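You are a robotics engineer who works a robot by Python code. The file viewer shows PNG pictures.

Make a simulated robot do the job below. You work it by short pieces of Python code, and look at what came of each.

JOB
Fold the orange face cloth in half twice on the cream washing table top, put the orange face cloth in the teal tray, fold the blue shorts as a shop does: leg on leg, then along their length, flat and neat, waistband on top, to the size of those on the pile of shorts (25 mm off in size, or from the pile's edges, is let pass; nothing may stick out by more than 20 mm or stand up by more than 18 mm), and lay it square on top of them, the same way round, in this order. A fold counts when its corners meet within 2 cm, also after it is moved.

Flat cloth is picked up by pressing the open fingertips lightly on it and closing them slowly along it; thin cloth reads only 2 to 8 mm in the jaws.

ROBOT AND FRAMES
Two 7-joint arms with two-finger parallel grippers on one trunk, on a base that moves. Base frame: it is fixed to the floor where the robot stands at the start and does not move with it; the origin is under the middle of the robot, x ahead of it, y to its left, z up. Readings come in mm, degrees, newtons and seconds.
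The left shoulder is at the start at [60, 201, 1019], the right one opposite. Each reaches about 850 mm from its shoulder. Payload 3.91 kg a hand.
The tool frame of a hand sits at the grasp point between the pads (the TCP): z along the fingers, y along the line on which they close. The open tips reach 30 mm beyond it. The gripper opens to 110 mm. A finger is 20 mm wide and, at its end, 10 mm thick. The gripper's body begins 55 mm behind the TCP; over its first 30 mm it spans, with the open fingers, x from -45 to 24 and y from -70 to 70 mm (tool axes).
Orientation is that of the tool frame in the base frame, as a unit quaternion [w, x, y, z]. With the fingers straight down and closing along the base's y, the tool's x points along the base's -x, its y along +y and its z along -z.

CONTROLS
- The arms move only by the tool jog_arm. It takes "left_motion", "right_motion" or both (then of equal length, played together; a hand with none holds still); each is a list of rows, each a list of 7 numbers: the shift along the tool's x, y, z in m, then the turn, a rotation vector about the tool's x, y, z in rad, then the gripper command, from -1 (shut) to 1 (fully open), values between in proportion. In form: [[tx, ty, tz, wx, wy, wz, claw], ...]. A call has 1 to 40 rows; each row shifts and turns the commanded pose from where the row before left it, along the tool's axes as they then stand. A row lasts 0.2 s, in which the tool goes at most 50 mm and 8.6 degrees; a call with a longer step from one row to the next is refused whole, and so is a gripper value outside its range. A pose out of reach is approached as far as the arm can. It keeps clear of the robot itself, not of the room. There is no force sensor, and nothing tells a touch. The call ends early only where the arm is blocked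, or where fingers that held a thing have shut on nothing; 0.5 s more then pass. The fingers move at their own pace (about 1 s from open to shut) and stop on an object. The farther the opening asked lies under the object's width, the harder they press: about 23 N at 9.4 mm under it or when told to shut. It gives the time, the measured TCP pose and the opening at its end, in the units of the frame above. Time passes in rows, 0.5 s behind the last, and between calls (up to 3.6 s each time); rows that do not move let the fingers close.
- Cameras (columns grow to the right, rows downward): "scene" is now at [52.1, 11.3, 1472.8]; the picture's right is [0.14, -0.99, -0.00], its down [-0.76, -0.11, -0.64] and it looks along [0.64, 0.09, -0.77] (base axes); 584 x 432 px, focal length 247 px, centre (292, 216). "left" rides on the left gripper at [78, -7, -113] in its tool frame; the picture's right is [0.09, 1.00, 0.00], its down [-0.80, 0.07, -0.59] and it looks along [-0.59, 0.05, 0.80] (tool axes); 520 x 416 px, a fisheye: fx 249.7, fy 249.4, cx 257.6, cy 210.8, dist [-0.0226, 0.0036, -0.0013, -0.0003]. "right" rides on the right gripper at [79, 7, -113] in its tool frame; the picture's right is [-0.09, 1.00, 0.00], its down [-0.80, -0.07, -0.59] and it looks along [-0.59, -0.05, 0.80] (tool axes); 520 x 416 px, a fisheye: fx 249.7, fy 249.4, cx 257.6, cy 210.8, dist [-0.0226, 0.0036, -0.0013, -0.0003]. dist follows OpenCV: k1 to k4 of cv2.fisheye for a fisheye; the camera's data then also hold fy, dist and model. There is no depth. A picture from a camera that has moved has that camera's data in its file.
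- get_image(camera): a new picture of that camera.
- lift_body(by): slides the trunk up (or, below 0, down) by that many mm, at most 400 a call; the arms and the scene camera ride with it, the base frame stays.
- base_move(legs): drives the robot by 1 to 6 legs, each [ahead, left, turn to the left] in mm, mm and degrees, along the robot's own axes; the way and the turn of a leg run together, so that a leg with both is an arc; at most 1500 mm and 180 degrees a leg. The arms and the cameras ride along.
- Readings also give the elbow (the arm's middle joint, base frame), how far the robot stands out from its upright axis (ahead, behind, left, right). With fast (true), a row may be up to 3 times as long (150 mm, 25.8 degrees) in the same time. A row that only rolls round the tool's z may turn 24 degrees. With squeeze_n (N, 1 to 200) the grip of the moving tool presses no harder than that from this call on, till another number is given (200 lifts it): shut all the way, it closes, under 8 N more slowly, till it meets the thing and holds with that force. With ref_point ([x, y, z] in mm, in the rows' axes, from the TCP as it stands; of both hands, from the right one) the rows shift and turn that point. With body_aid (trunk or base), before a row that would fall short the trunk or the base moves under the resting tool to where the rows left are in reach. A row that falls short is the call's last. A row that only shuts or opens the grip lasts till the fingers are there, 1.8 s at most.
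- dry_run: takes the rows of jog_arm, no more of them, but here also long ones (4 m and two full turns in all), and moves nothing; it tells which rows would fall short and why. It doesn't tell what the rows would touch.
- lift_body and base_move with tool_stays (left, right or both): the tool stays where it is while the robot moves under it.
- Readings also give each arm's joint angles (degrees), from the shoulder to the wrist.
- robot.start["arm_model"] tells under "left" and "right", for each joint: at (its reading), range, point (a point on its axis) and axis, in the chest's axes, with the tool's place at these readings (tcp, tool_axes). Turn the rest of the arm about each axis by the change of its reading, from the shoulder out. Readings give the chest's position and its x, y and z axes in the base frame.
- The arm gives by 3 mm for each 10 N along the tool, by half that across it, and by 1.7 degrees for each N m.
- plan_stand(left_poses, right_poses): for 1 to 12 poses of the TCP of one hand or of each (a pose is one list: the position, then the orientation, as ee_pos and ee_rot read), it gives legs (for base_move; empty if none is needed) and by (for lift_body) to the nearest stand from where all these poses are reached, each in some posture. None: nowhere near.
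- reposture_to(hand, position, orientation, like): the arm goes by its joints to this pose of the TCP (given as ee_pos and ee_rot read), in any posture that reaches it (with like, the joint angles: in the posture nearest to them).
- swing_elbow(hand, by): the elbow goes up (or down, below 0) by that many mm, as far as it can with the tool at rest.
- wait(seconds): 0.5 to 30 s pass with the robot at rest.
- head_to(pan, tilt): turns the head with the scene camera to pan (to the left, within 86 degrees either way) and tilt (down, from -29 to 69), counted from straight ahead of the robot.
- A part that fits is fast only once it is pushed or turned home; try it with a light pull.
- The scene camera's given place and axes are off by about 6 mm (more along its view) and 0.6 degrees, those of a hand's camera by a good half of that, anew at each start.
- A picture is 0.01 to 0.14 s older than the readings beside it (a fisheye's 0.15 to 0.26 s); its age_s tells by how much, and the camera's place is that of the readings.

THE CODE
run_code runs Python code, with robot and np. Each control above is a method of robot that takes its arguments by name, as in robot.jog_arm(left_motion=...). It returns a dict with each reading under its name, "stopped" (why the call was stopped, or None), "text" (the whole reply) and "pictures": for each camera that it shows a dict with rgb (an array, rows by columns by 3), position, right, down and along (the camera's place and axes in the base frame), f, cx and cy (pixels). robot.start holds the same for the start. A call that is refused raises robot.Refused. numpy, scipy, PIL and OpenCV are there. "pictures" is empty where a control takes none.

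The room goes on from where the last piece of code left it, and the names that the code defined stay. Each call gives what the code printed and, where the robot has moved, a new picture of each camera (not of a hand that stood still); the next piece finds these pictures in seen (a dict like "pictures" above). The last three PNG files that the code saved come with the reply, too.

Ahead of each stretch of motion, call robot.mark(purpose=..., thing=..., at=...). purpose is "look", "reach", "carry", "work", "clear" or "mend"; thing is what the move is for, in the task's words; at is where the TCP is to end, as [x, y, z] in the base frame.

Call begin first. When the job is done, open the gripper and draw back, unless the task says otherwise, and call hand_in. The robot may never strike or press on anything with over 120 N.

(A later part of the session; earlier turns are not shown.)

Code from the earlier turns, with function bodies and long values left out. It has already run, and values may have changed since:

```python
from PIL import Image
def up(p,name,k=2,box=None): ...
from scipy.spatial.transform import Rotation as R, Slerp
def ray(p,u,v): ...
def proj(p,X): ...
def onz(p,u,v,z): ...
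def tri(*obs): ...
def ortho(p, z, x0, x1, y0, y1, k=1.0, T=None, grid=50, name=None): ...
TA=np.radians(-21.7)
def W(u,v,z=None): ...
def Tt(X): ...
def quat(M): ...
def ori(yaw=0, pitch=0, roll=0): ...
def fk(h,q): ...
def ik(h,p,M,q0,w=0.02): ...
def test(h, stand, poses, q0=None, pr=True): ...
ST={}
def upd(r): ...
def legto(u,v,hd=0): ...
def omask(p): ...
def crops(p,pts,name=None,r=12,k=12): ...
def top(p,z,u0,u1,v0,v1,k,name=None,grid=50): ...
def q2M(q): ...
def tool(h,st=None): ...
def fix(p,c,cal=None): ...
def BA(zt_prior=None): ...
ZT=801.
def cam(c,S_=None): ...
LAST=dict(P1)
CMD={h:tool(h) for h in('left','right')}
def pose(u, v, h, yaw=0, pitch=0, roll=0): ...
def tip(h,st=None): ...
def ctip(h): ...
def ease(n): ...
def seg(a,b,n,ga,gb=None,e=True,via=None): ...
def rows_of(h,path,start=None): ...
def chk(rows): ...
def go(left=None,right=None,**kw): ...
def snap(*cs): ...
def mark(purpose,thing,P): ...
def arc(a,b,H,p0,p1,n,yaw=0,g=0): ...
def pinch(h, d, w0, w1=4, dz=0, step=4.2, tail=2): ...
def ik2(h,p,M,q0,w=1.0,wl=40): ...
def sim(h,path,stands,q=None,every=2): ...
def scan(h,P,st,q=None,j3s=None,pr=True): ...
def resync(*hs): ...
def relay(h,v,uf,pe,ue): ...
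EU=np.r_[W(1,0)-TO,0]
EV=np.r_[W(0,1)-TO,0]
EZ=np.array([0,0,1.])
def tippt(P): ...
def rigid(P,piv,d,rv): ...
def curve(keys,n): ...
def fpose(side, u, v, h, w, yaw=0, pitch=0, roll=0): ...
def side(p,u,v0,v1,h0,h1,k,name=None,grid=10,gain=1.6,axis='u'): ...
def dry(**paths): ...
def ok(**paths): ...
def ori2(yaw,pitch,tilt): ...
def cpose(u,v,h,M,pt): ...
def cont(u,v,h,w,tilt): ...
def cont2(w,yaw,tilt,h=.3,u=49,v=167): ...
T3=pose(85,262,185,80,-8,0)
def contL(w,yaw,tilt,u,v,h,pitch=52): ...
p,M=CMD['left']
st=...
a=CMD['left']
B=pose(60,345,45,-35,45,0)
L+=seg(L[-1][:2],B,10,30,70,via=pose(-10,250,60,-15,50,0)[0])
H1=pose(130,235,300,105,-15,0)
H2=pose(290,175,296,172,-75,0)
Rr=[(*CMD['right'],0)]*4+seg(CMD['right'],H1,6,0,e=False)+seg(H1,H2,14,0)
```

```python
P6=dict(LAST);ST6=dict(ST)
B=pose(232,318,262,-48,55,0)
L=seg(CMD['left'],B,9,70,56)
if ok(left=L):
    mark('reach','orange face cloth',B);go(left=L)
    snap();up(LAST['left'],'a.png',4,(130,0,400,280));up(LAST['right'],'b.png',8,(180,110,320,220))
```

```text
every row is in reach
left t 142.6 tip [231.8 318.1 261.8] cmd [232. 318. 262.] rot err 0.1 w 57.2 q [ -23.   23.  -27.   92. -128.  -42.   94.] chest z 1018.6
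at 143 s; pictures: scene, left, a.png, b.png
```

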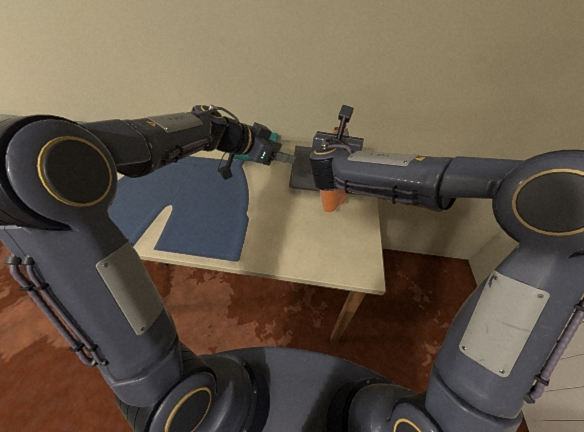

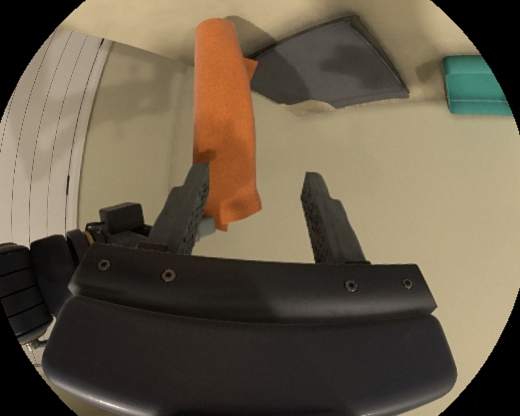

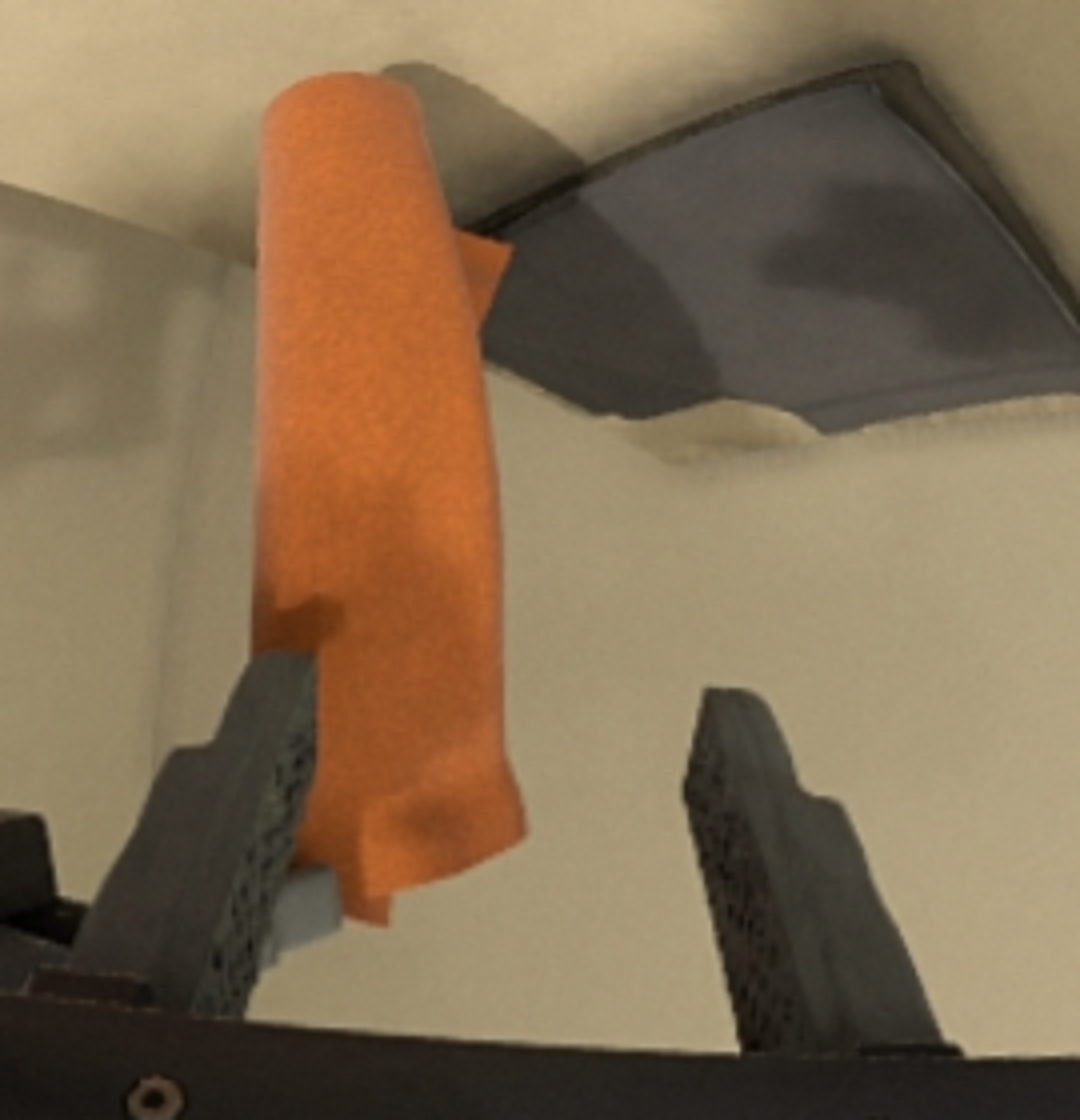

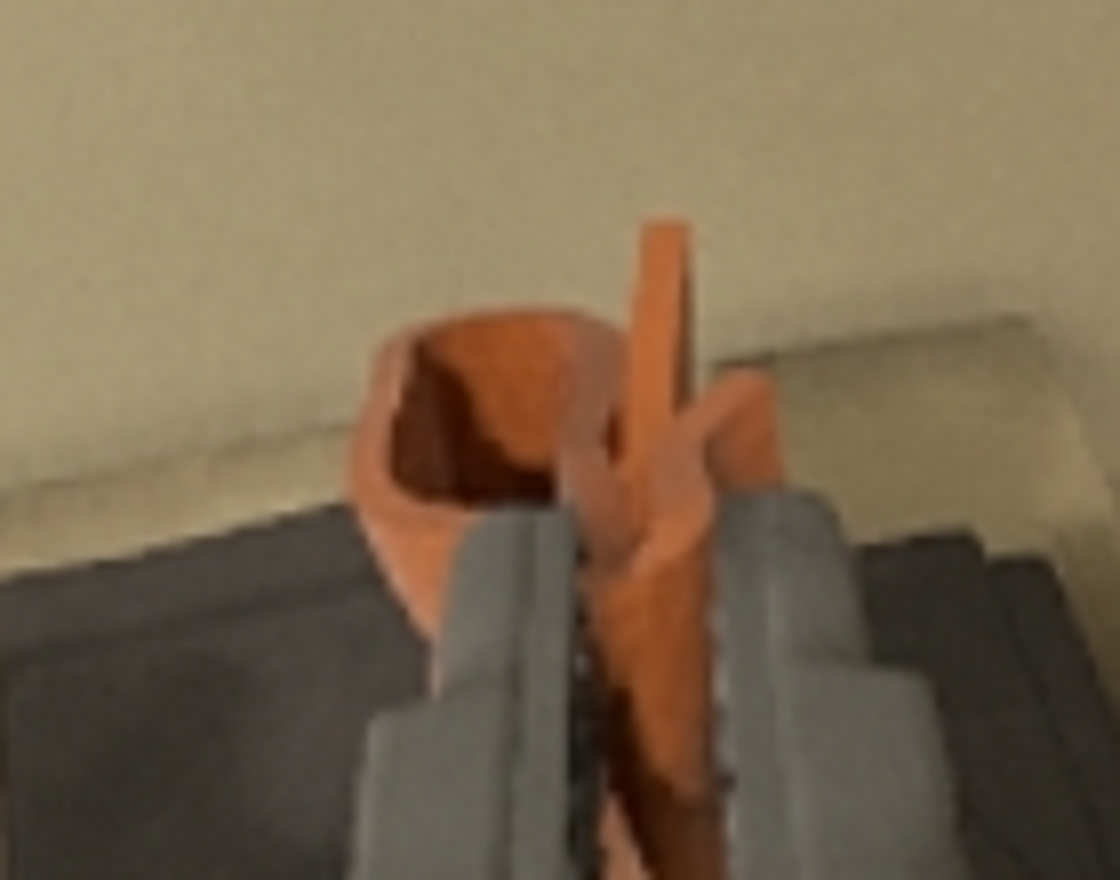

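```python
cl_,cr_=cam('left'),cam('right')
for b in[(520,310),(590,320),(410,330),(665,220)]:
    for a in [(527,835),(390,922)]:
        X,e=tri((cl_,130+a[0]/4,a[1]/4),(cr_,180+b[0]/8,110+b[1]/8));print(a,b,Tt(X)-[0,0,ZT],e)
c6=cam('left',P6)
for a,b in[((515,243),(570,512)),((515,243),(593,577)),((350,72),(500,525)),((350,72),(570,512))]:
    X,e=tri((cl_,130+a[0]/4,a[1]/4),(c6,110+b[0]/4,80+b[1]/4));print(a,b,Tt(X)-[0,0,ZT],e)
print(Tt(cl_['position'])-[0,0,ZT],Tt(cr_['position'])-[0,0,ZT])
up(LAST['left'],'a.png',10,(180,150,290,250))
```

```text
(527, 835) (520, 310) [367.6 184.8 286.2] [5.6, 5.6]
(390, 922) (520, 310) [316.2 184.  319.1] [0.8, 0.8]
(527, 835) (590, 320) [370.2 178.6 284.4] [8.9, 8.9]
(390, 922) (590, 320) [317.7 179.2 318.1] [3.1, 3.1]
(527, 835) (410, 330) [360.  195.9 288.3] [2.1, 2.1]
(390, 922) (410, 330) [311.8 192.5 319.8] [1.7, 1.7]
(527, 835) (665, 220) [385.1 165.6 285.5] [7.5, 7.5]
(390, 922) (665, 220) [326.3 169.8 320.4] [1.9, 1.9]
(515, 243) (570, 512) [416.3 105.    0.7] [1.2, 1.2]
(515, 243) (593, 577) [372.7 152.2  43.2] [0.1, 0.1]
(350, 72) (500, 525) [259.8 179.7  33.5] [3.4, 3.4]
(350, 72) (570, 512) [261.4 198.1  34.6] [10.5, 10.5]
[126.  426.8 284.2] [173.2 189.  423.8]
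at 143 s; pictures: a.png
```

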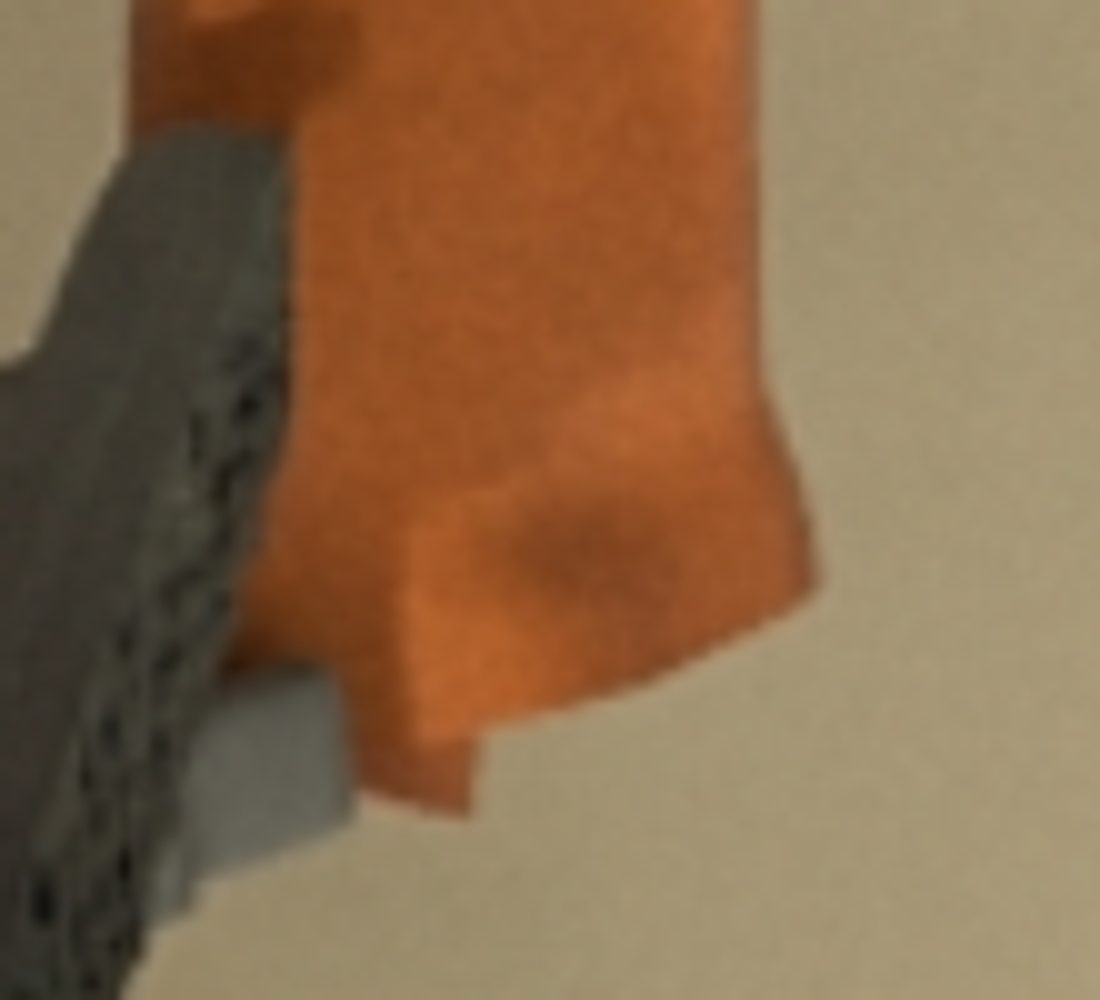

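```python
H3=pose(240,165,292,245,-72,0)
B=pose(235,300,325,-95,35,0)
Rr=seg(CMD['right'],H3,12,0);L=seg(CMD['left'],B,12,56,56,via=CMD['left'][0]+30*EV+40*EZ)
print(chk(rows_of('right',Rr)),chk(rows_of('left',L)))
if ok(left=L,right=Rr):
    mark('reach','orange face cloth',B);go(left=L,right=Rr)
    snap();up(LAST['left'],'a.png',4,(130,40,400,280));up(LAST['right'],'b.png',8,(180,110,320,220));up(LAST['scene'],'c.png',6,(230,100,410,260))
```

```text
(12, np.float64(5.4), np.float64(7.6)) (12, np.float64(8.5), np.float64(5.3))
every row is in reach
left t 146.1 tip [234.1 300.1 325.8] cmd [235. 300. 325.] rot err 0.1 w 57.2 q [ -15.   50.  -24.   27. -146. -106.   93.] chest z 1017.8
right t 146.1 tip [240.6 164.7 292.5] cmd [240. 165. 292.] rot err 0.2 w 6.2 q [  28.   36.   44.   85. -148.  -38.  -88.] chest z 1017.8
at 147 s; pictures: scene, right, left, a.png, b.png, c.png
```

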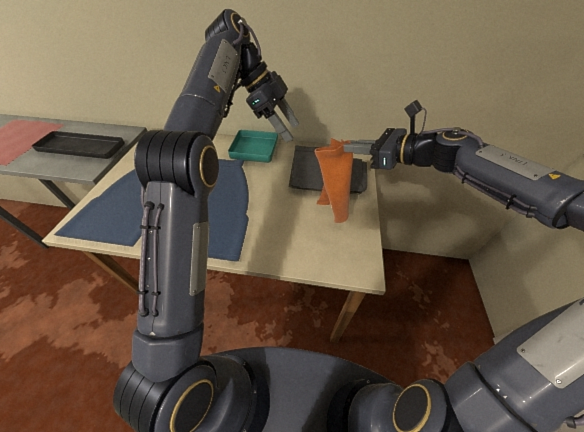

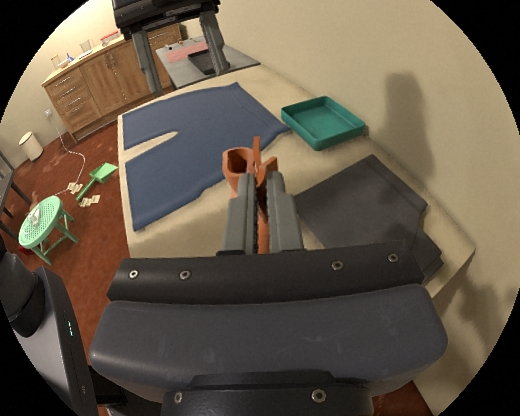

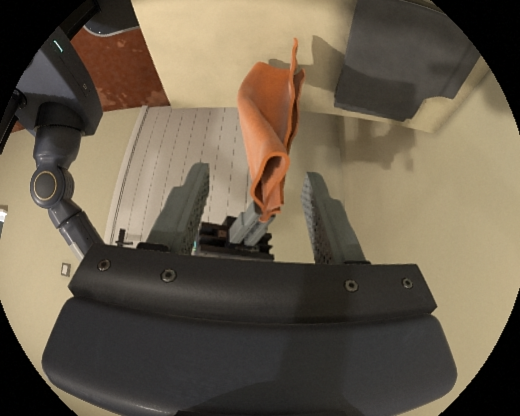

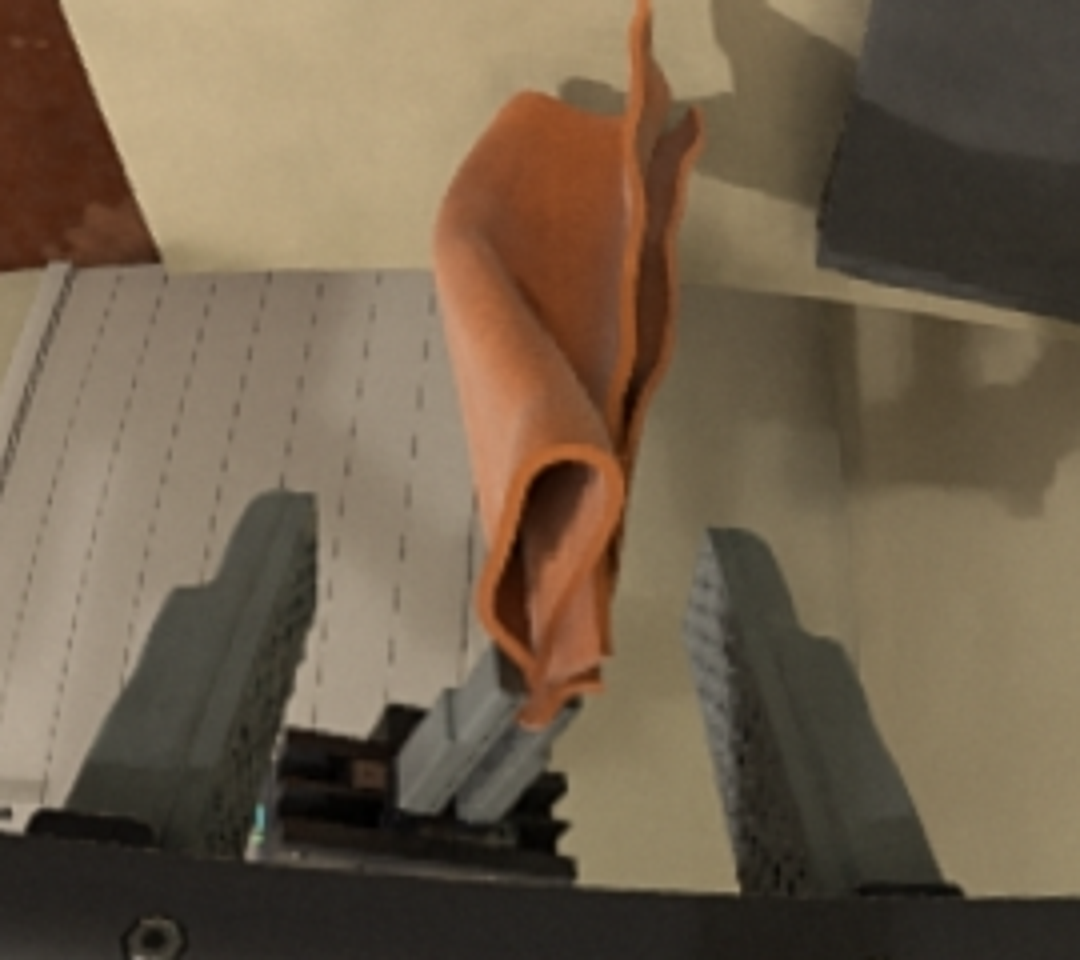

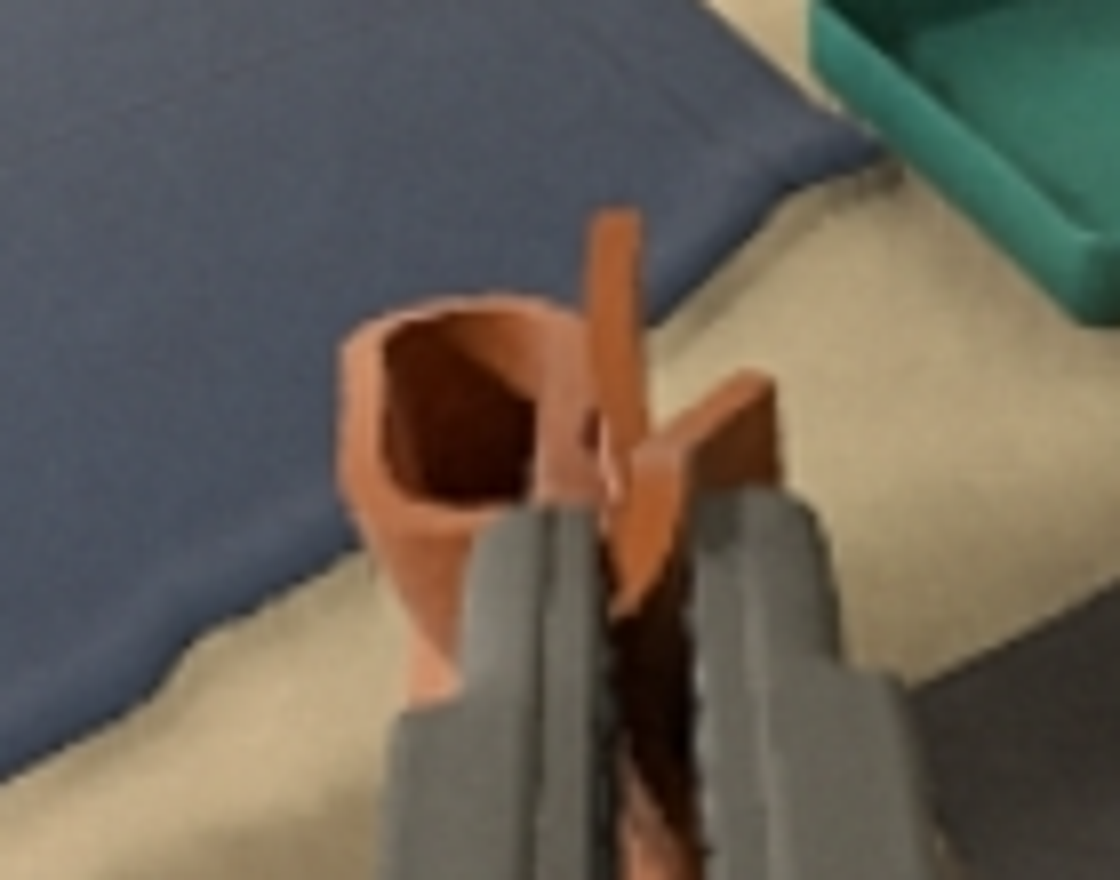

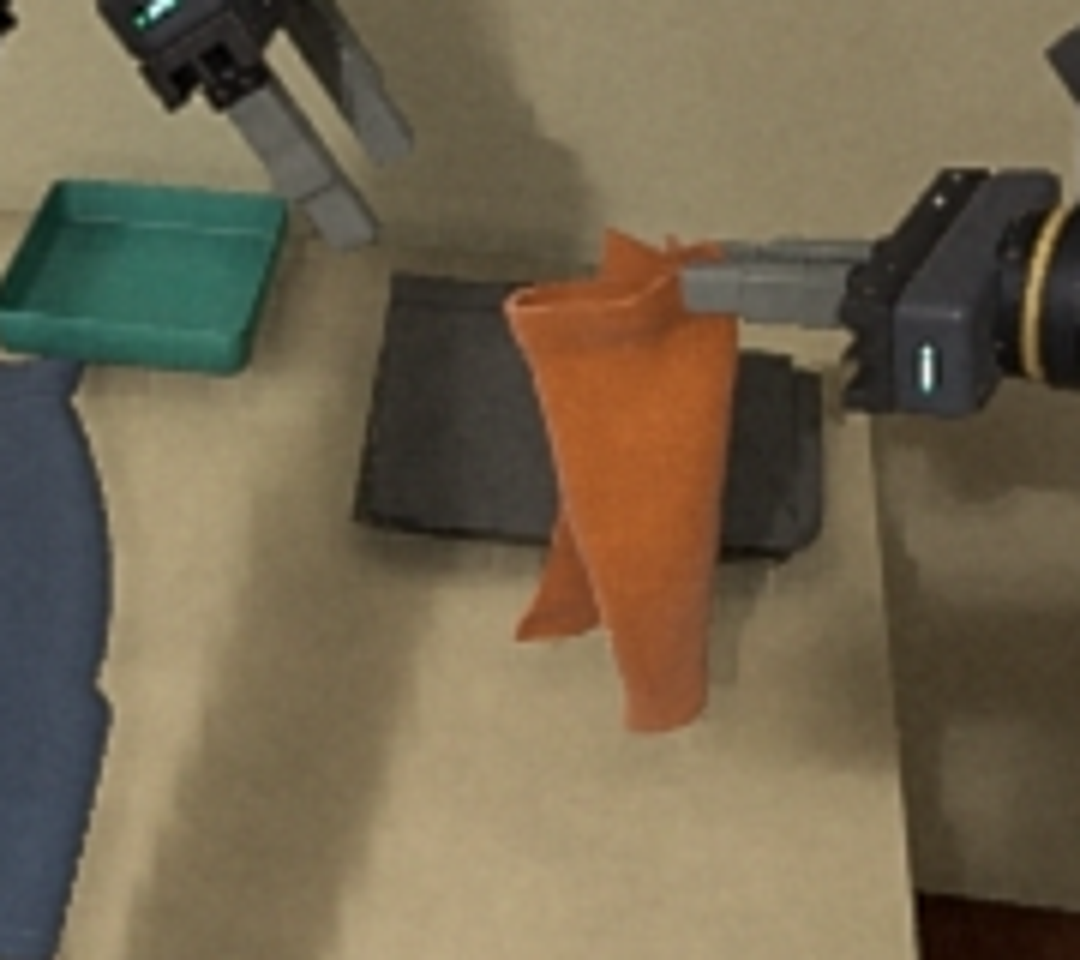

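```python
cl_,cr_,cs_=cam('left'),cam('right'),cam('scene')
X,e=tri((cl_,130+572/4,40+450/4),(cs_,230+508/6,100+298/6),(cr_,180+480/8,110+300/8));TE=Tt(X)-[0,0,ZT];print('loop end',TE,e)
X,e=tri((cl_,130+645/4,40-5/4),(cs_,230+516/6,100+640/6));print('L2',Tt(X)-[0,0,ZT],e)
X,e=tri((cl_,130+605/4,40+655/4),(cs_,230+610/6,100+230/6));print('L3c',Tt(X)-[0,0,ZT],e)
X,e=tri((cl_,130+600/4,40+688/4),(cr_,180+760/8,110+375/8));print('L4c',Tt(X)-[0,0,ZT],e)
X,e=tri((cl_,130+482/4,40+610/4),(cr_,180+390/8,110+520/8));print('L4 knee',Tt(X)-[0,0,ZT],e)
```

```text
loop end [249.3 241.2 275. ] [5.2, 1.2, 4.8]
L2 [268.1 219.2  32.7] [2.6, 2.6]
L3c [255.8 201.1 309.5] [0.8, 0.8]
L4c [256.5 176.7 309.8] [0.6, 0.6]
L4 knee [224.6 192.5 294.8] [1.6, 1.6]
at 147 s; pictures: none, as the robot has not moved
```

```python
G=cpose(242,217,263,ori(-97,35,0),[0,0,30])
L=seg(CMD['left'],G,6,56,50)+[(*G,20),(*G,0),(*G,0)]
if ok(left=L):
    mark('reach','orange face cloth',G);go(left=L)
    snap();up(LAST['left'],'a.png',4,(130,20,400,260));up(LAST['right'],'b.png',8,(180,110,320,220));up(LAST['scene'],'c.png',6,(230,100,410,260));print(ST['right_gripper_width'])
```

```text
every row is in reach
left t 151.7 tip [241.4 216.8 257.7] cmd [242.  217.  257.6] rot err 0.3 w 8.5 q [ -22.   54.  -25.   38. -145.  -93.   91.] chest z 1017.8
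6.2
at 152 s; pictures: scene, left, a.png, b.png, c.png
```

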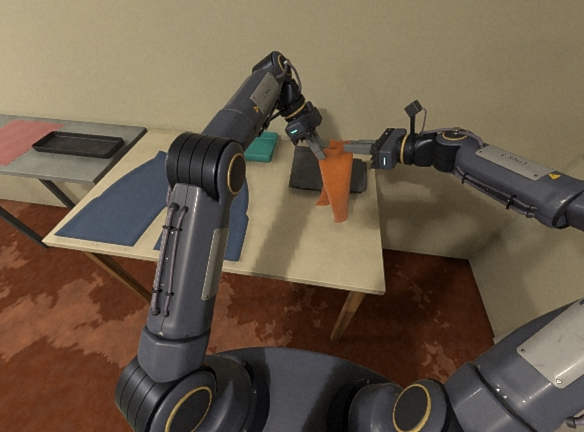

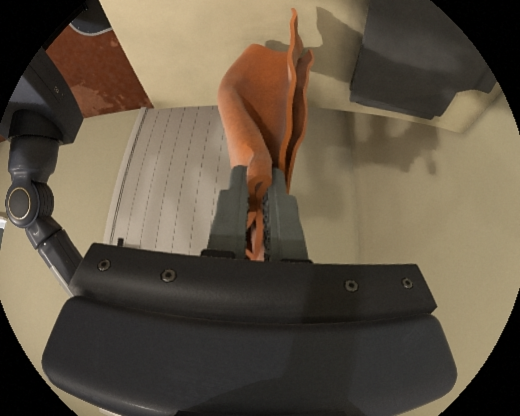

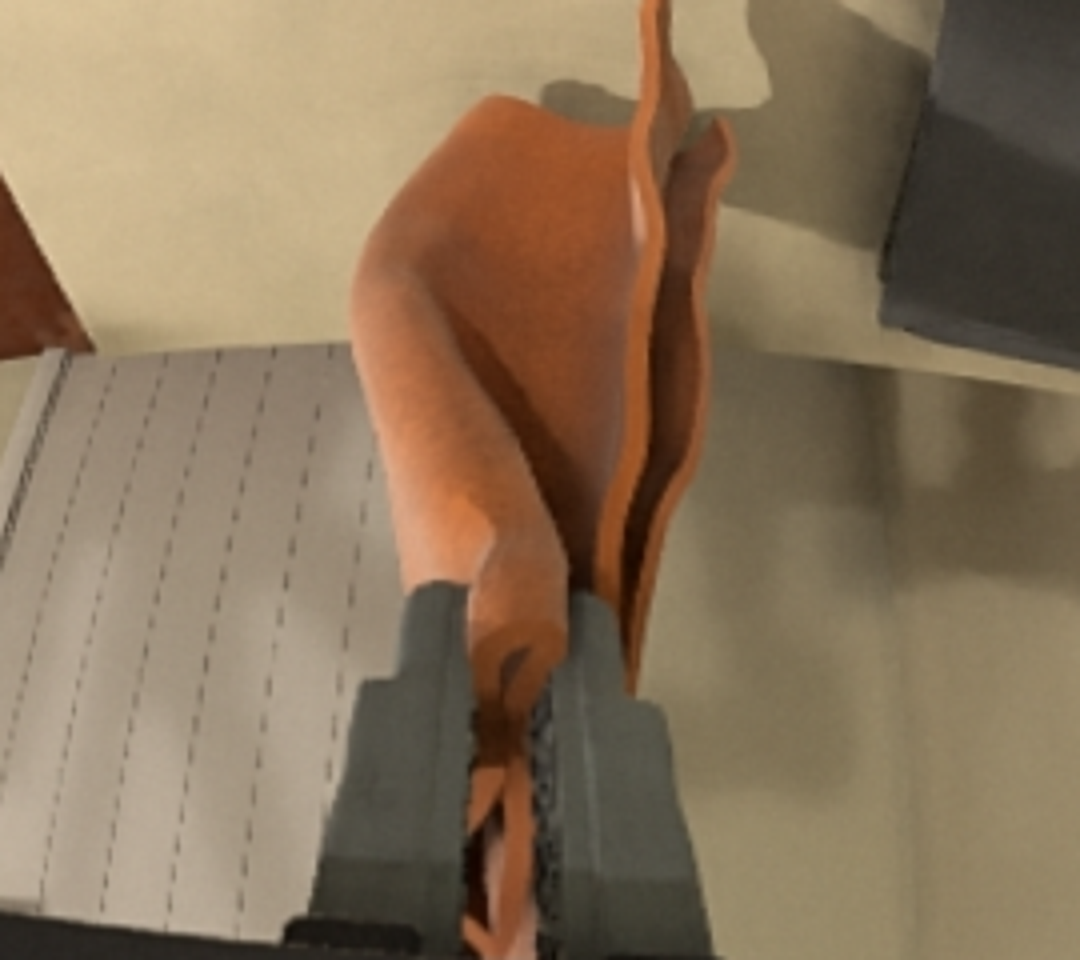

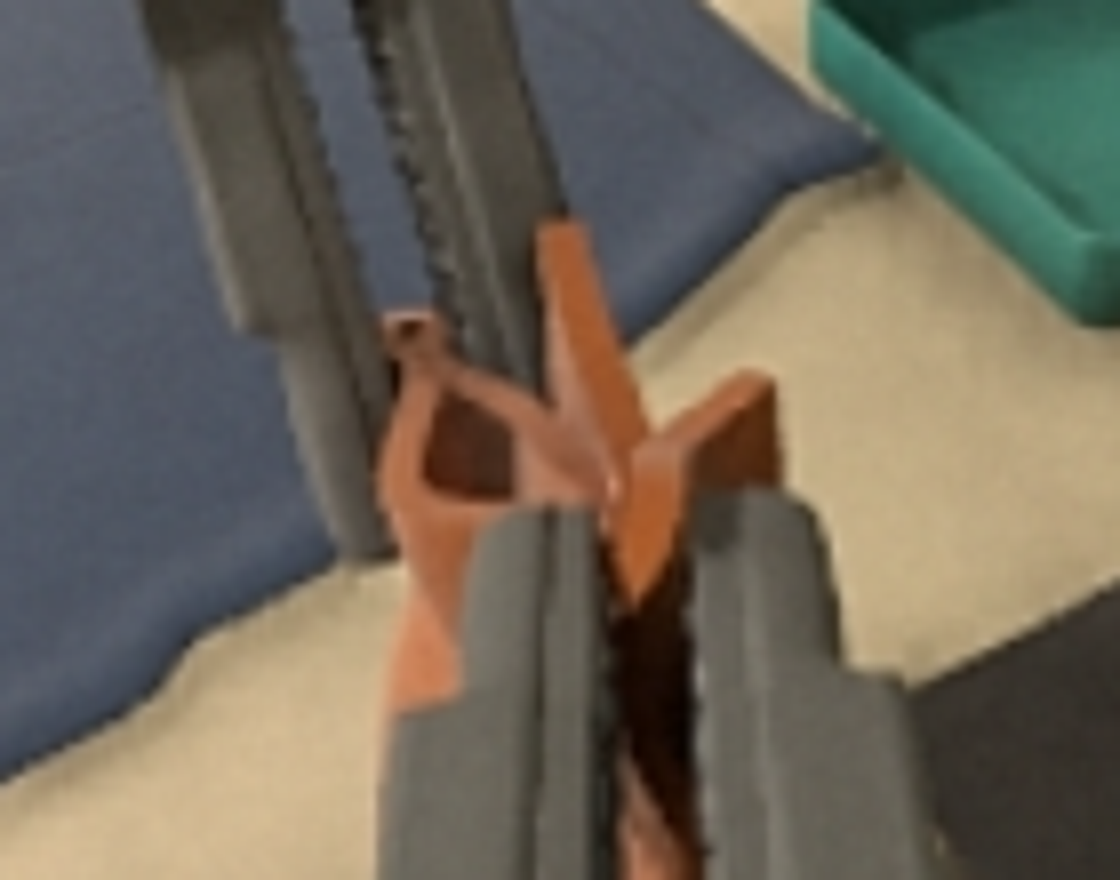

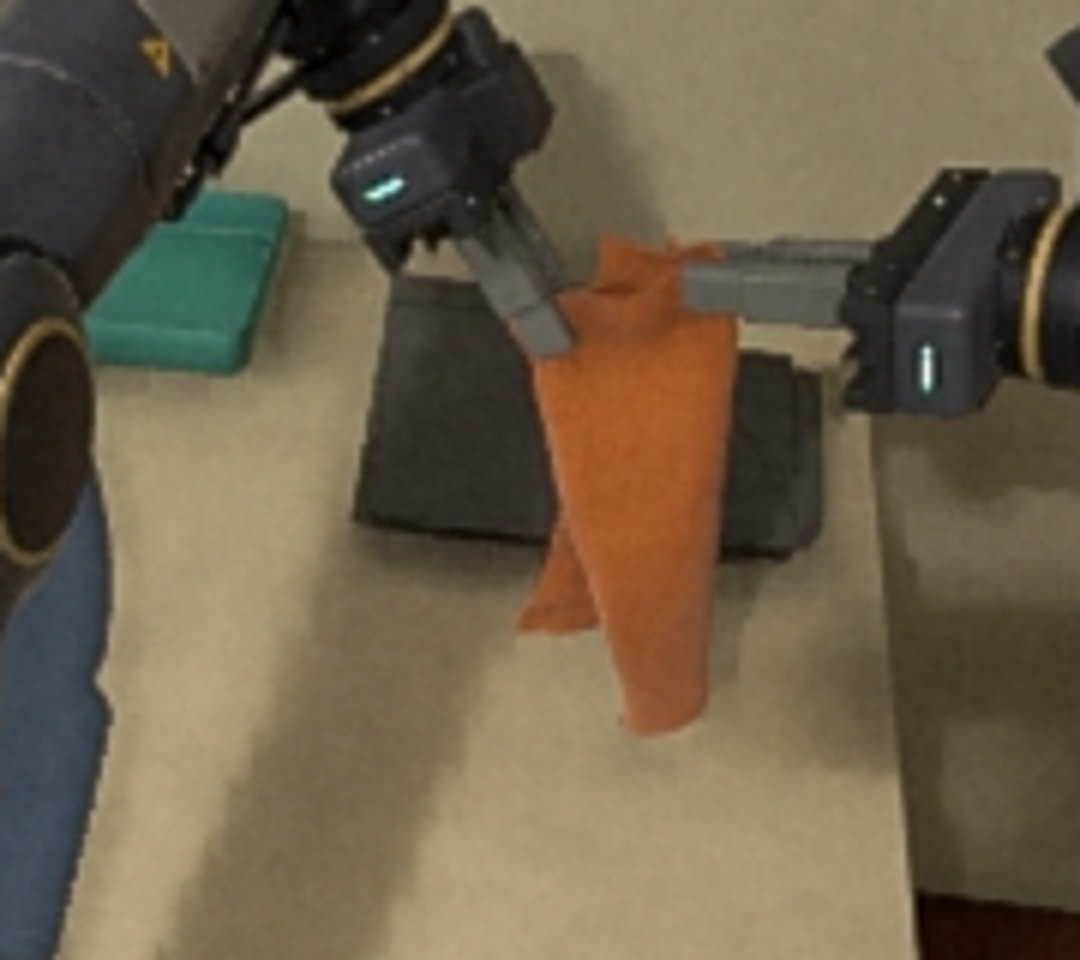

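```python
snap('scene','left','right')
print(tip('left'),tip('right'))
```

```text
[241.4 216.8 257.7] [240.7 164.5 292.5]
at 152 s; pictures: none, as the robot has not moved
```

```python
up(LAST['scene'],'s.png',2);up(LAST['left'],'l.png',2);up(LAST['right'],'r.png',2)
for h in('left','right'):
    print(h,tip(h),ST[h+'_gripper_width'],ST[h+'_joint angles'],Tt(cam(h)['position'])-[0,0,ZT])
print(Tt(cam('scene')['position'])-[0,0,ZT])
```

```text
left [241.4 216.8 257.7] 8.5 [-22.1, 54.0, -24.9, 37.6, -144.7, -93.1, 91.1] [251.6 354.3 327.8]
right [240.7 164.5 292.5] 6.2 [27.7, 35.6, 44.1, 85.1, -148.2, -37.9, -87.6] [196.9  63.3 425.7]
[-316.2  221.4  671. ]
at 152 s; pictures: s.png, l.png, r.png
```

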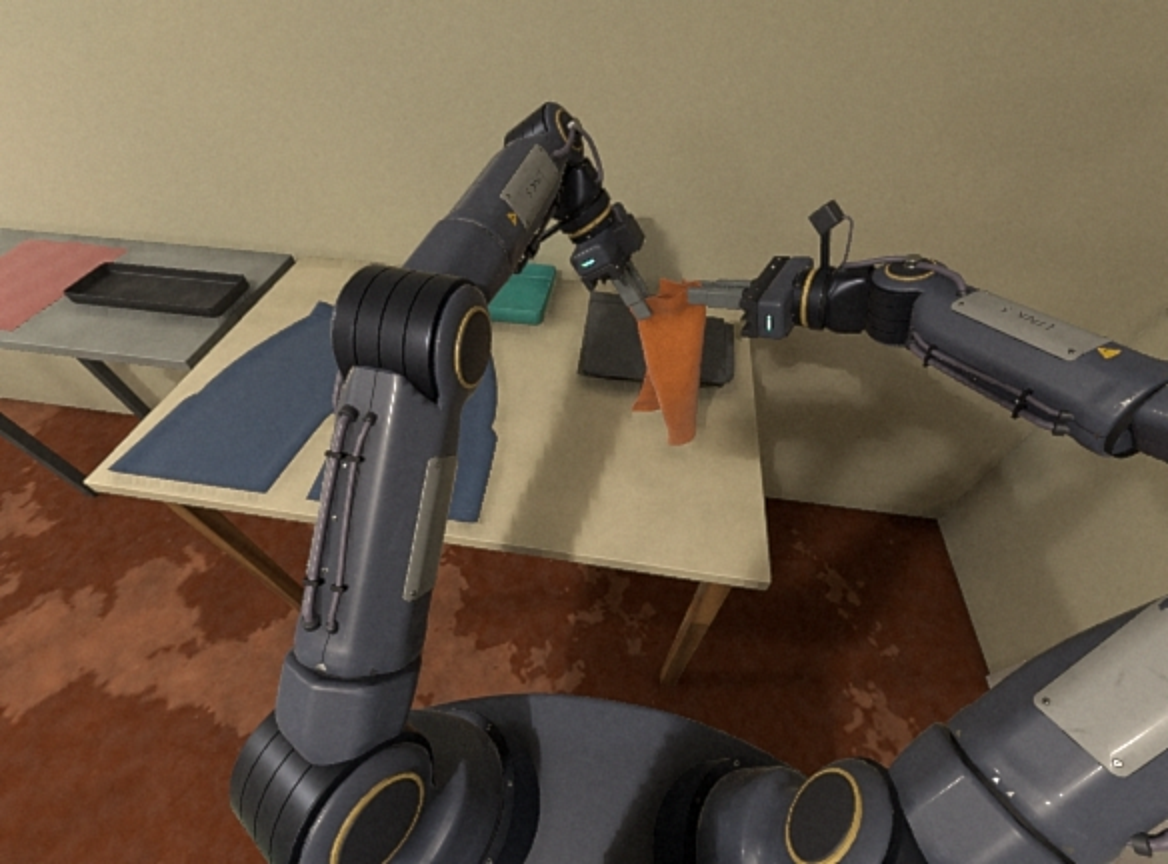

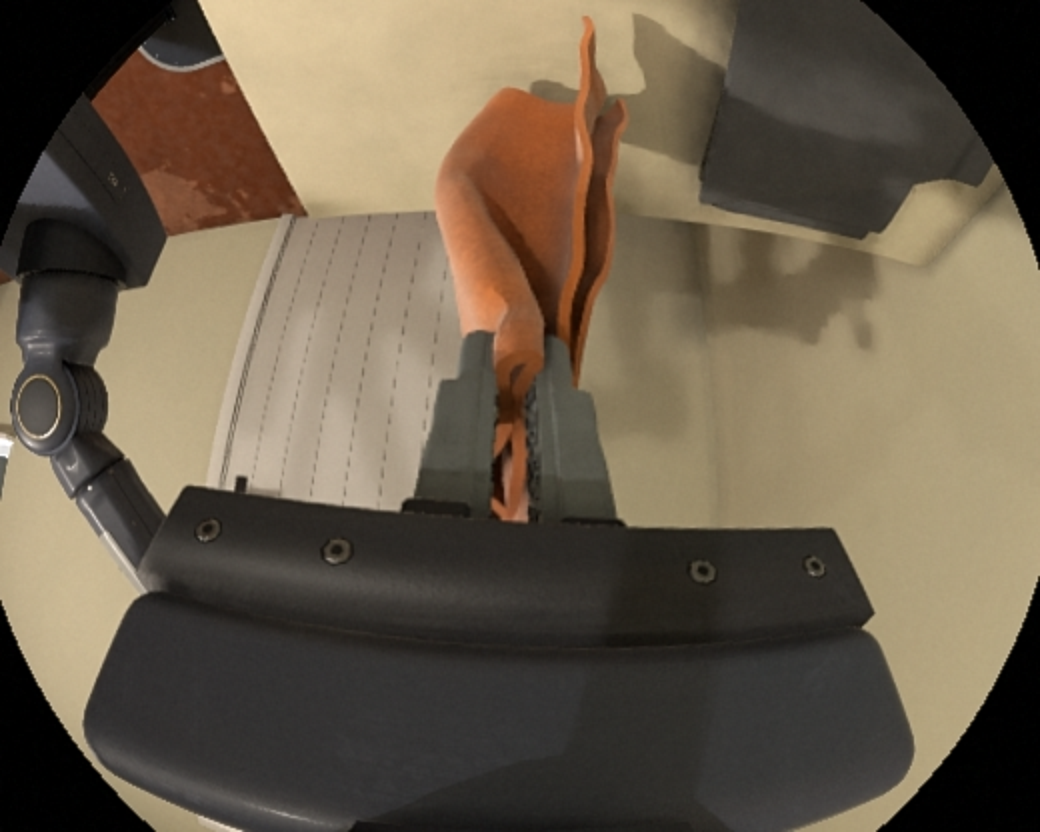

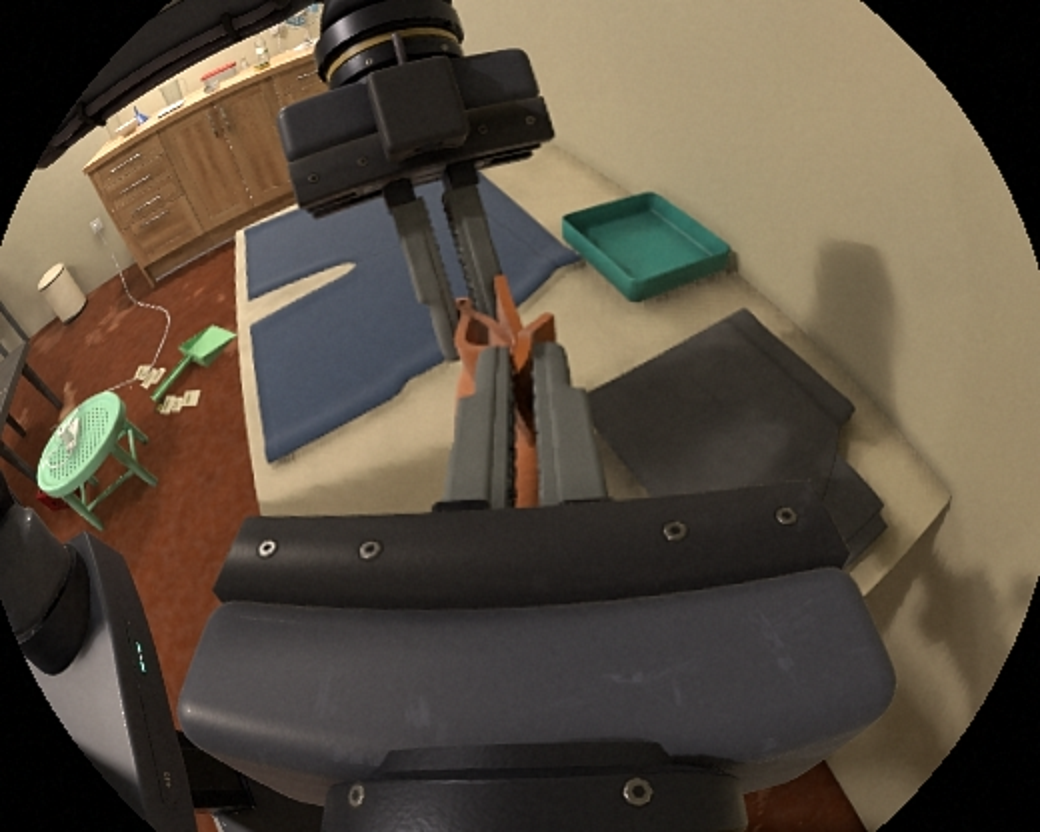

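```python
def gam(im,g=1.5): return (255*(np.asarray(im)/255.)**(1/g)).astype('uint8')
up(gam(LAST['scene']['rgb']),'s.png',8,(295,125,385,230))
up(gam(LAST['left']['rgb']),'l.png',4,(190,0,340,270))
up(gam(LAST['right']['rgb']),'r.png',7,(195,120,315,260))
```

```text
at 152 s; pictures: s.png, l.png, r.png
```

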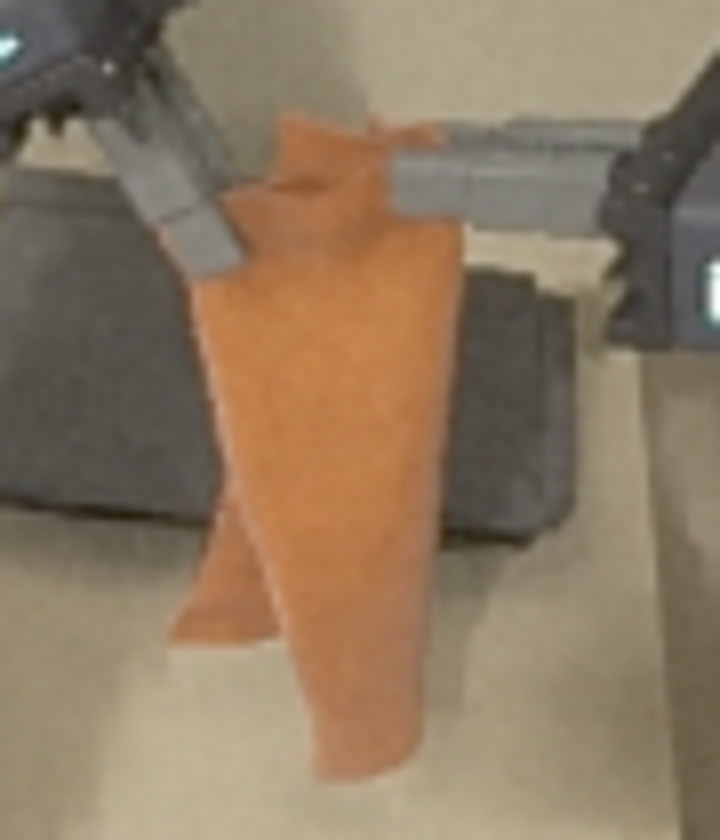

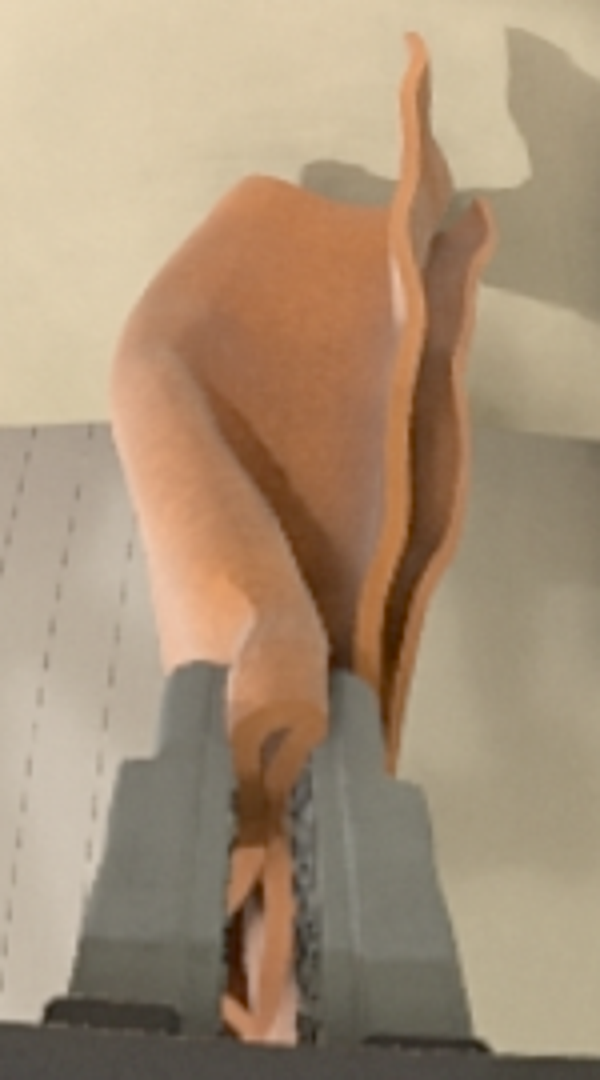

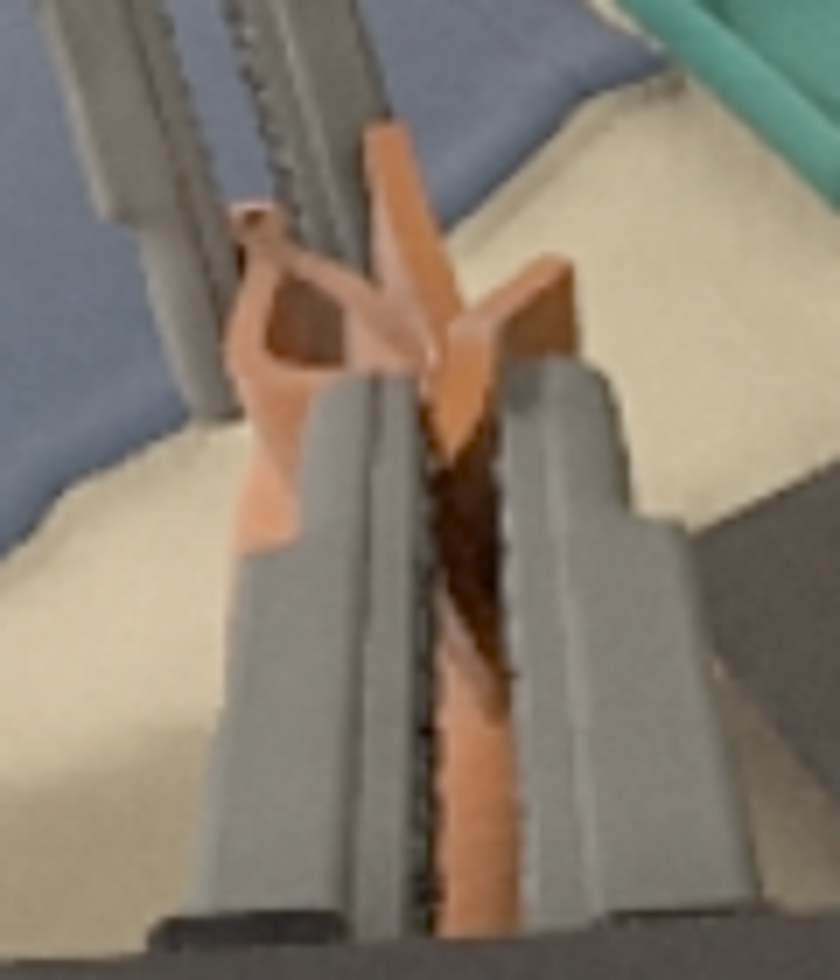

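```python
snap()
S,Lc,Rc=cam('scene'),cam('left'),cam('right')
def T3(*o):
    X,e=tri(*o); return np.round(Tt(X)-[0,0,ZT],1),e
print('L3',T3((S,331,139.4),(Rc,250,137.9)))
print('L4',T3((S,341.9,140.3),(Rc,275,157)))
print('tube top',T3((S,322.7,148.7),(Rc,231.4,150),(Lc,190+280/4,712/4)))
print('L2',T3((S,295+168/8,125+642/8),(Lc,190+413/4,33/4)))
print('tube bottom',T3((S,295+318/8,125+778/8),(Lc,190+255/4,178/4)))
print(ST['t'],tip('left'),tip('right'),ST['left_gripper_width'],ST['right_gripper_width'])
for h in('left','right'): print(h,np.round(R.from_euler('z',-TA).as_matrix()@tool(h)[1],2))
```

```text
L3 (array([250.6, 202.5, 311.4]), [0.9, 0.9])
L4 (array([255.8, 174.9, 309.2]), [1.9, 1.9])
tube top (array([244.9, 228.8, 277.9]), [9.8, 6.1, 9.7])
L2 (array([270.1, 221.5,  34.8]), [0.2, 0.2])
tube bottom (array([218.5, 151.9,  17.1]), [0.2, 0.2])
151.7 [241.4 216.8 257.7] [240.7 164.5 292.5] 8.5 6.2
left [[ 0.1  1.  -0.1]
 [ 0.8 -0.1 -0.6]
 [-0.6  0.  -0.8]]
right [[ 0.1  0.9  0.4]
 [ 0.3 -0.4  0.9]
 [ 0.9  0.  -0.3]]
at 152 s; pictures: none, as the robot has not moved
```

```python
print(T3((Rc,231.4,150),(Lc,258.7,185)), T3((Rc,231.4,150),(S,295+165/8,125+225/8)))
X,_=tri((Rc,231.4,150),(Lc,258.7,185));p,M=tool('left');print('in left tool',M.T@(X-p))
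p,M=tool('right')
for nm,o in (('L3',((S,331,139.4),(Rc,250,137.9))),('L4',((S,341.9,140.3),(Rc,275,157))),('tube',((Rc,231.4,150),(Lc,258.7,185)))):
    print(nm,M.T@(tri(*o)[0]-p))
# profile of the tube edge seen from the scene camera, on plane u=235
for q in [(165,230),(195,290),(215,400),(250,520),(285,630),(312,740)]:
    o,d=ray(S,295+q[0]/8,125+q[1]/8); ot=Tt(o); dt=np.array([d@EU,d@EV,d[2]]); print(q,np.round(ot+dt*(232-ot[0])/dt[0]-[0,0,ZT]))
print({k:ST[k] for k in ST if 'robot' in k or 'chest' in k})
```

```text
(array([244.3, 239.5, 276.5]), [0.8, 0.8]) (array([243.9, 239.6, 272.8]), [3.3, 3.3])
in left tool [11.   0.1  5.9]
L3 [21.3 -7.2 63.6]
L4 [12.1  9.4 42.7]
tube [ -2.3 -28.7 103.7]
(165, 230) [232. 238. 276.]
(195, 290) [232. 226. 253.]
(215, 400) [232. 214. 206.]
(250, 520) [232. 196. 149.]
(285, 630) [232. 176.  91.]
(312, 740) [232. 156.  25.]
{'robot x, y, heading': [212.5, 267.9, -21.9], 'chest position': [214.6, 265.2, 1017.8], 'chest axes': [[0.9306, -0.3661, -0.0026], [0.3661, 0.9306, 0.0006], [0.0022, -0.0015, 1.0]]}
at 152 s; pictures: none, as the robot has not moved
```

```python
AL=68;Dv=np.cos(np.radians(AL))*EU+np.sin(np.radians(AL))*EV;Ev=np.cross(EZ,Dv)
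O2=W(228,235,ZT)
def DE(d,e,h): return O2+d*Dv+e*Ev+h*EZ
def toDE(X): x=np.asarray(X)-O2; return np.round([x@Dv,x@Ev,x[2]],1)
PR=np.array([10.,0,30]);PL=np.array([11.,0,6])
def Rp(d,e,h,pitch,roll=0,dy=172):
    M=ori2(AL+dy,pitch,roll);return DE(d,e,h)-M@PR,M
def Lp(d,e,h,lean,th,dy=-90):
    M=ori2(AL+dy,lean,-th);return DE(d,e,h)-M@PL,M
r0=CMD['right'];l0=CMD['left']
a0=r0[0]+r0[1]@PR;b0=l0[0]+l0[1]@PL;print(toDE(a0),toDE(b0),np.linalg.norm(a0-b0))
r1=Rp(0,0,305,-74);l1=Lp(10,75,300,22,0)
def blend(r0,l0,r1,l1,n,e=True):
    a0=r0[0]+r0[1]@PR;b0=l0[0]+l0[1]@PL;a1=r1[0]+r1[1]@PR;b1=l1[0]+l1[1]@PL
    d0,d1=b0-a0,b1-a1;n0,n1=np.linalg.norm(d0),np.linalg.norm(d1)
    sr=Slerp([0,1],R.from_matrix([r0[1],r1[1]]));sl=Slerp([0,1],R.from_matrix([l0[1],l1[1]]));Rr=[];Ll=[]
    for t in (ease(n) if e else np.arange(1,n+1)/n):
        t=min(t,1);a=a0*(1-t)+a1*t;d=d0*(1-t)+d1*t;d*=(n0*(1-t)+n1*t)/np.linalg.norm(d)
        Mr=sr(t).as_matrix();Ml=sl(t).as_matrix()
        Rr.append((a-Mr@PR,Mr,0));Ll.append((a+d-Ml@PL,Ml,0))
    return Ll,Rr
L1p,R1p=blend(r0,l0,r1,l1,16)
print(chk(rows_of('left',L1p)),chk(rows_of('right',R1p)))
# check roll sign for the right hand: wrist must go to -E
for ro in(20,-20): print(ro,np.round([-(Rp(0,0,0,-15,ro)[1][:,2])@x for x in(Dv,Ev,EZ)],2))
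print(np.round([-(Lp(0,0,0,22,35)[1][:,2])@x for x in(Dv,Ev,EZ)],2))
dry(left=L1p,right=R1p)
```

```text
[-57.3 -37.5 310.5] [ 10.6 -13.8 276.4] 79.60824111589426
(16, np.float64(7.8), np.float64(5.9)) (16, np.float64(5.5), np.float64(0.4))
20 [-0.2  0.4  0.9]
-20 [-0.3 -0.3  0.9]
[0.5 0.4 0.8]
every row is in reach
at 152 s; pictures: scene
```

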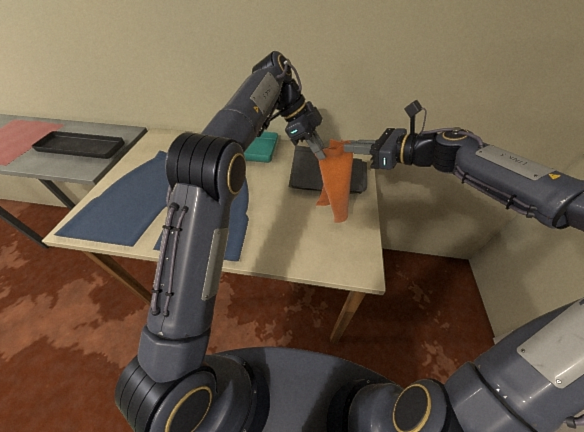

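```python
def foldpath(keys,n):
    Ll=[];Rr=[]
    for d,h,pr,ro,lean,th,dd,ee,dh,e0 in curve(keys,n):
        Rr.append((*Rp(d,e0,h,pr,ro),0));Ll.append((*Lp(d+dd,e0+ee,h+dh,lean,th),0))
    return Ll,Rr
K=[(0,0,305,-74,0,22,0,10,75,-5,0),(1,-70,255,-66,0,22,-8,10,75,-5,0),(2,-145,160,-66,0,22,-5,10,75,-5,0),(3,-80,100,-40,-12,22,25,5,76,-2,0),(4,-10,22,-15,-18,22,35,0,77,0,0)]
Lf,Rf=foldpath(K,20)
dry(left=L1p[1::2]+Lf,right=R1p[1::2]+Rf)
```

```text
every row is in reach
at 152 s; pictures: scene
```

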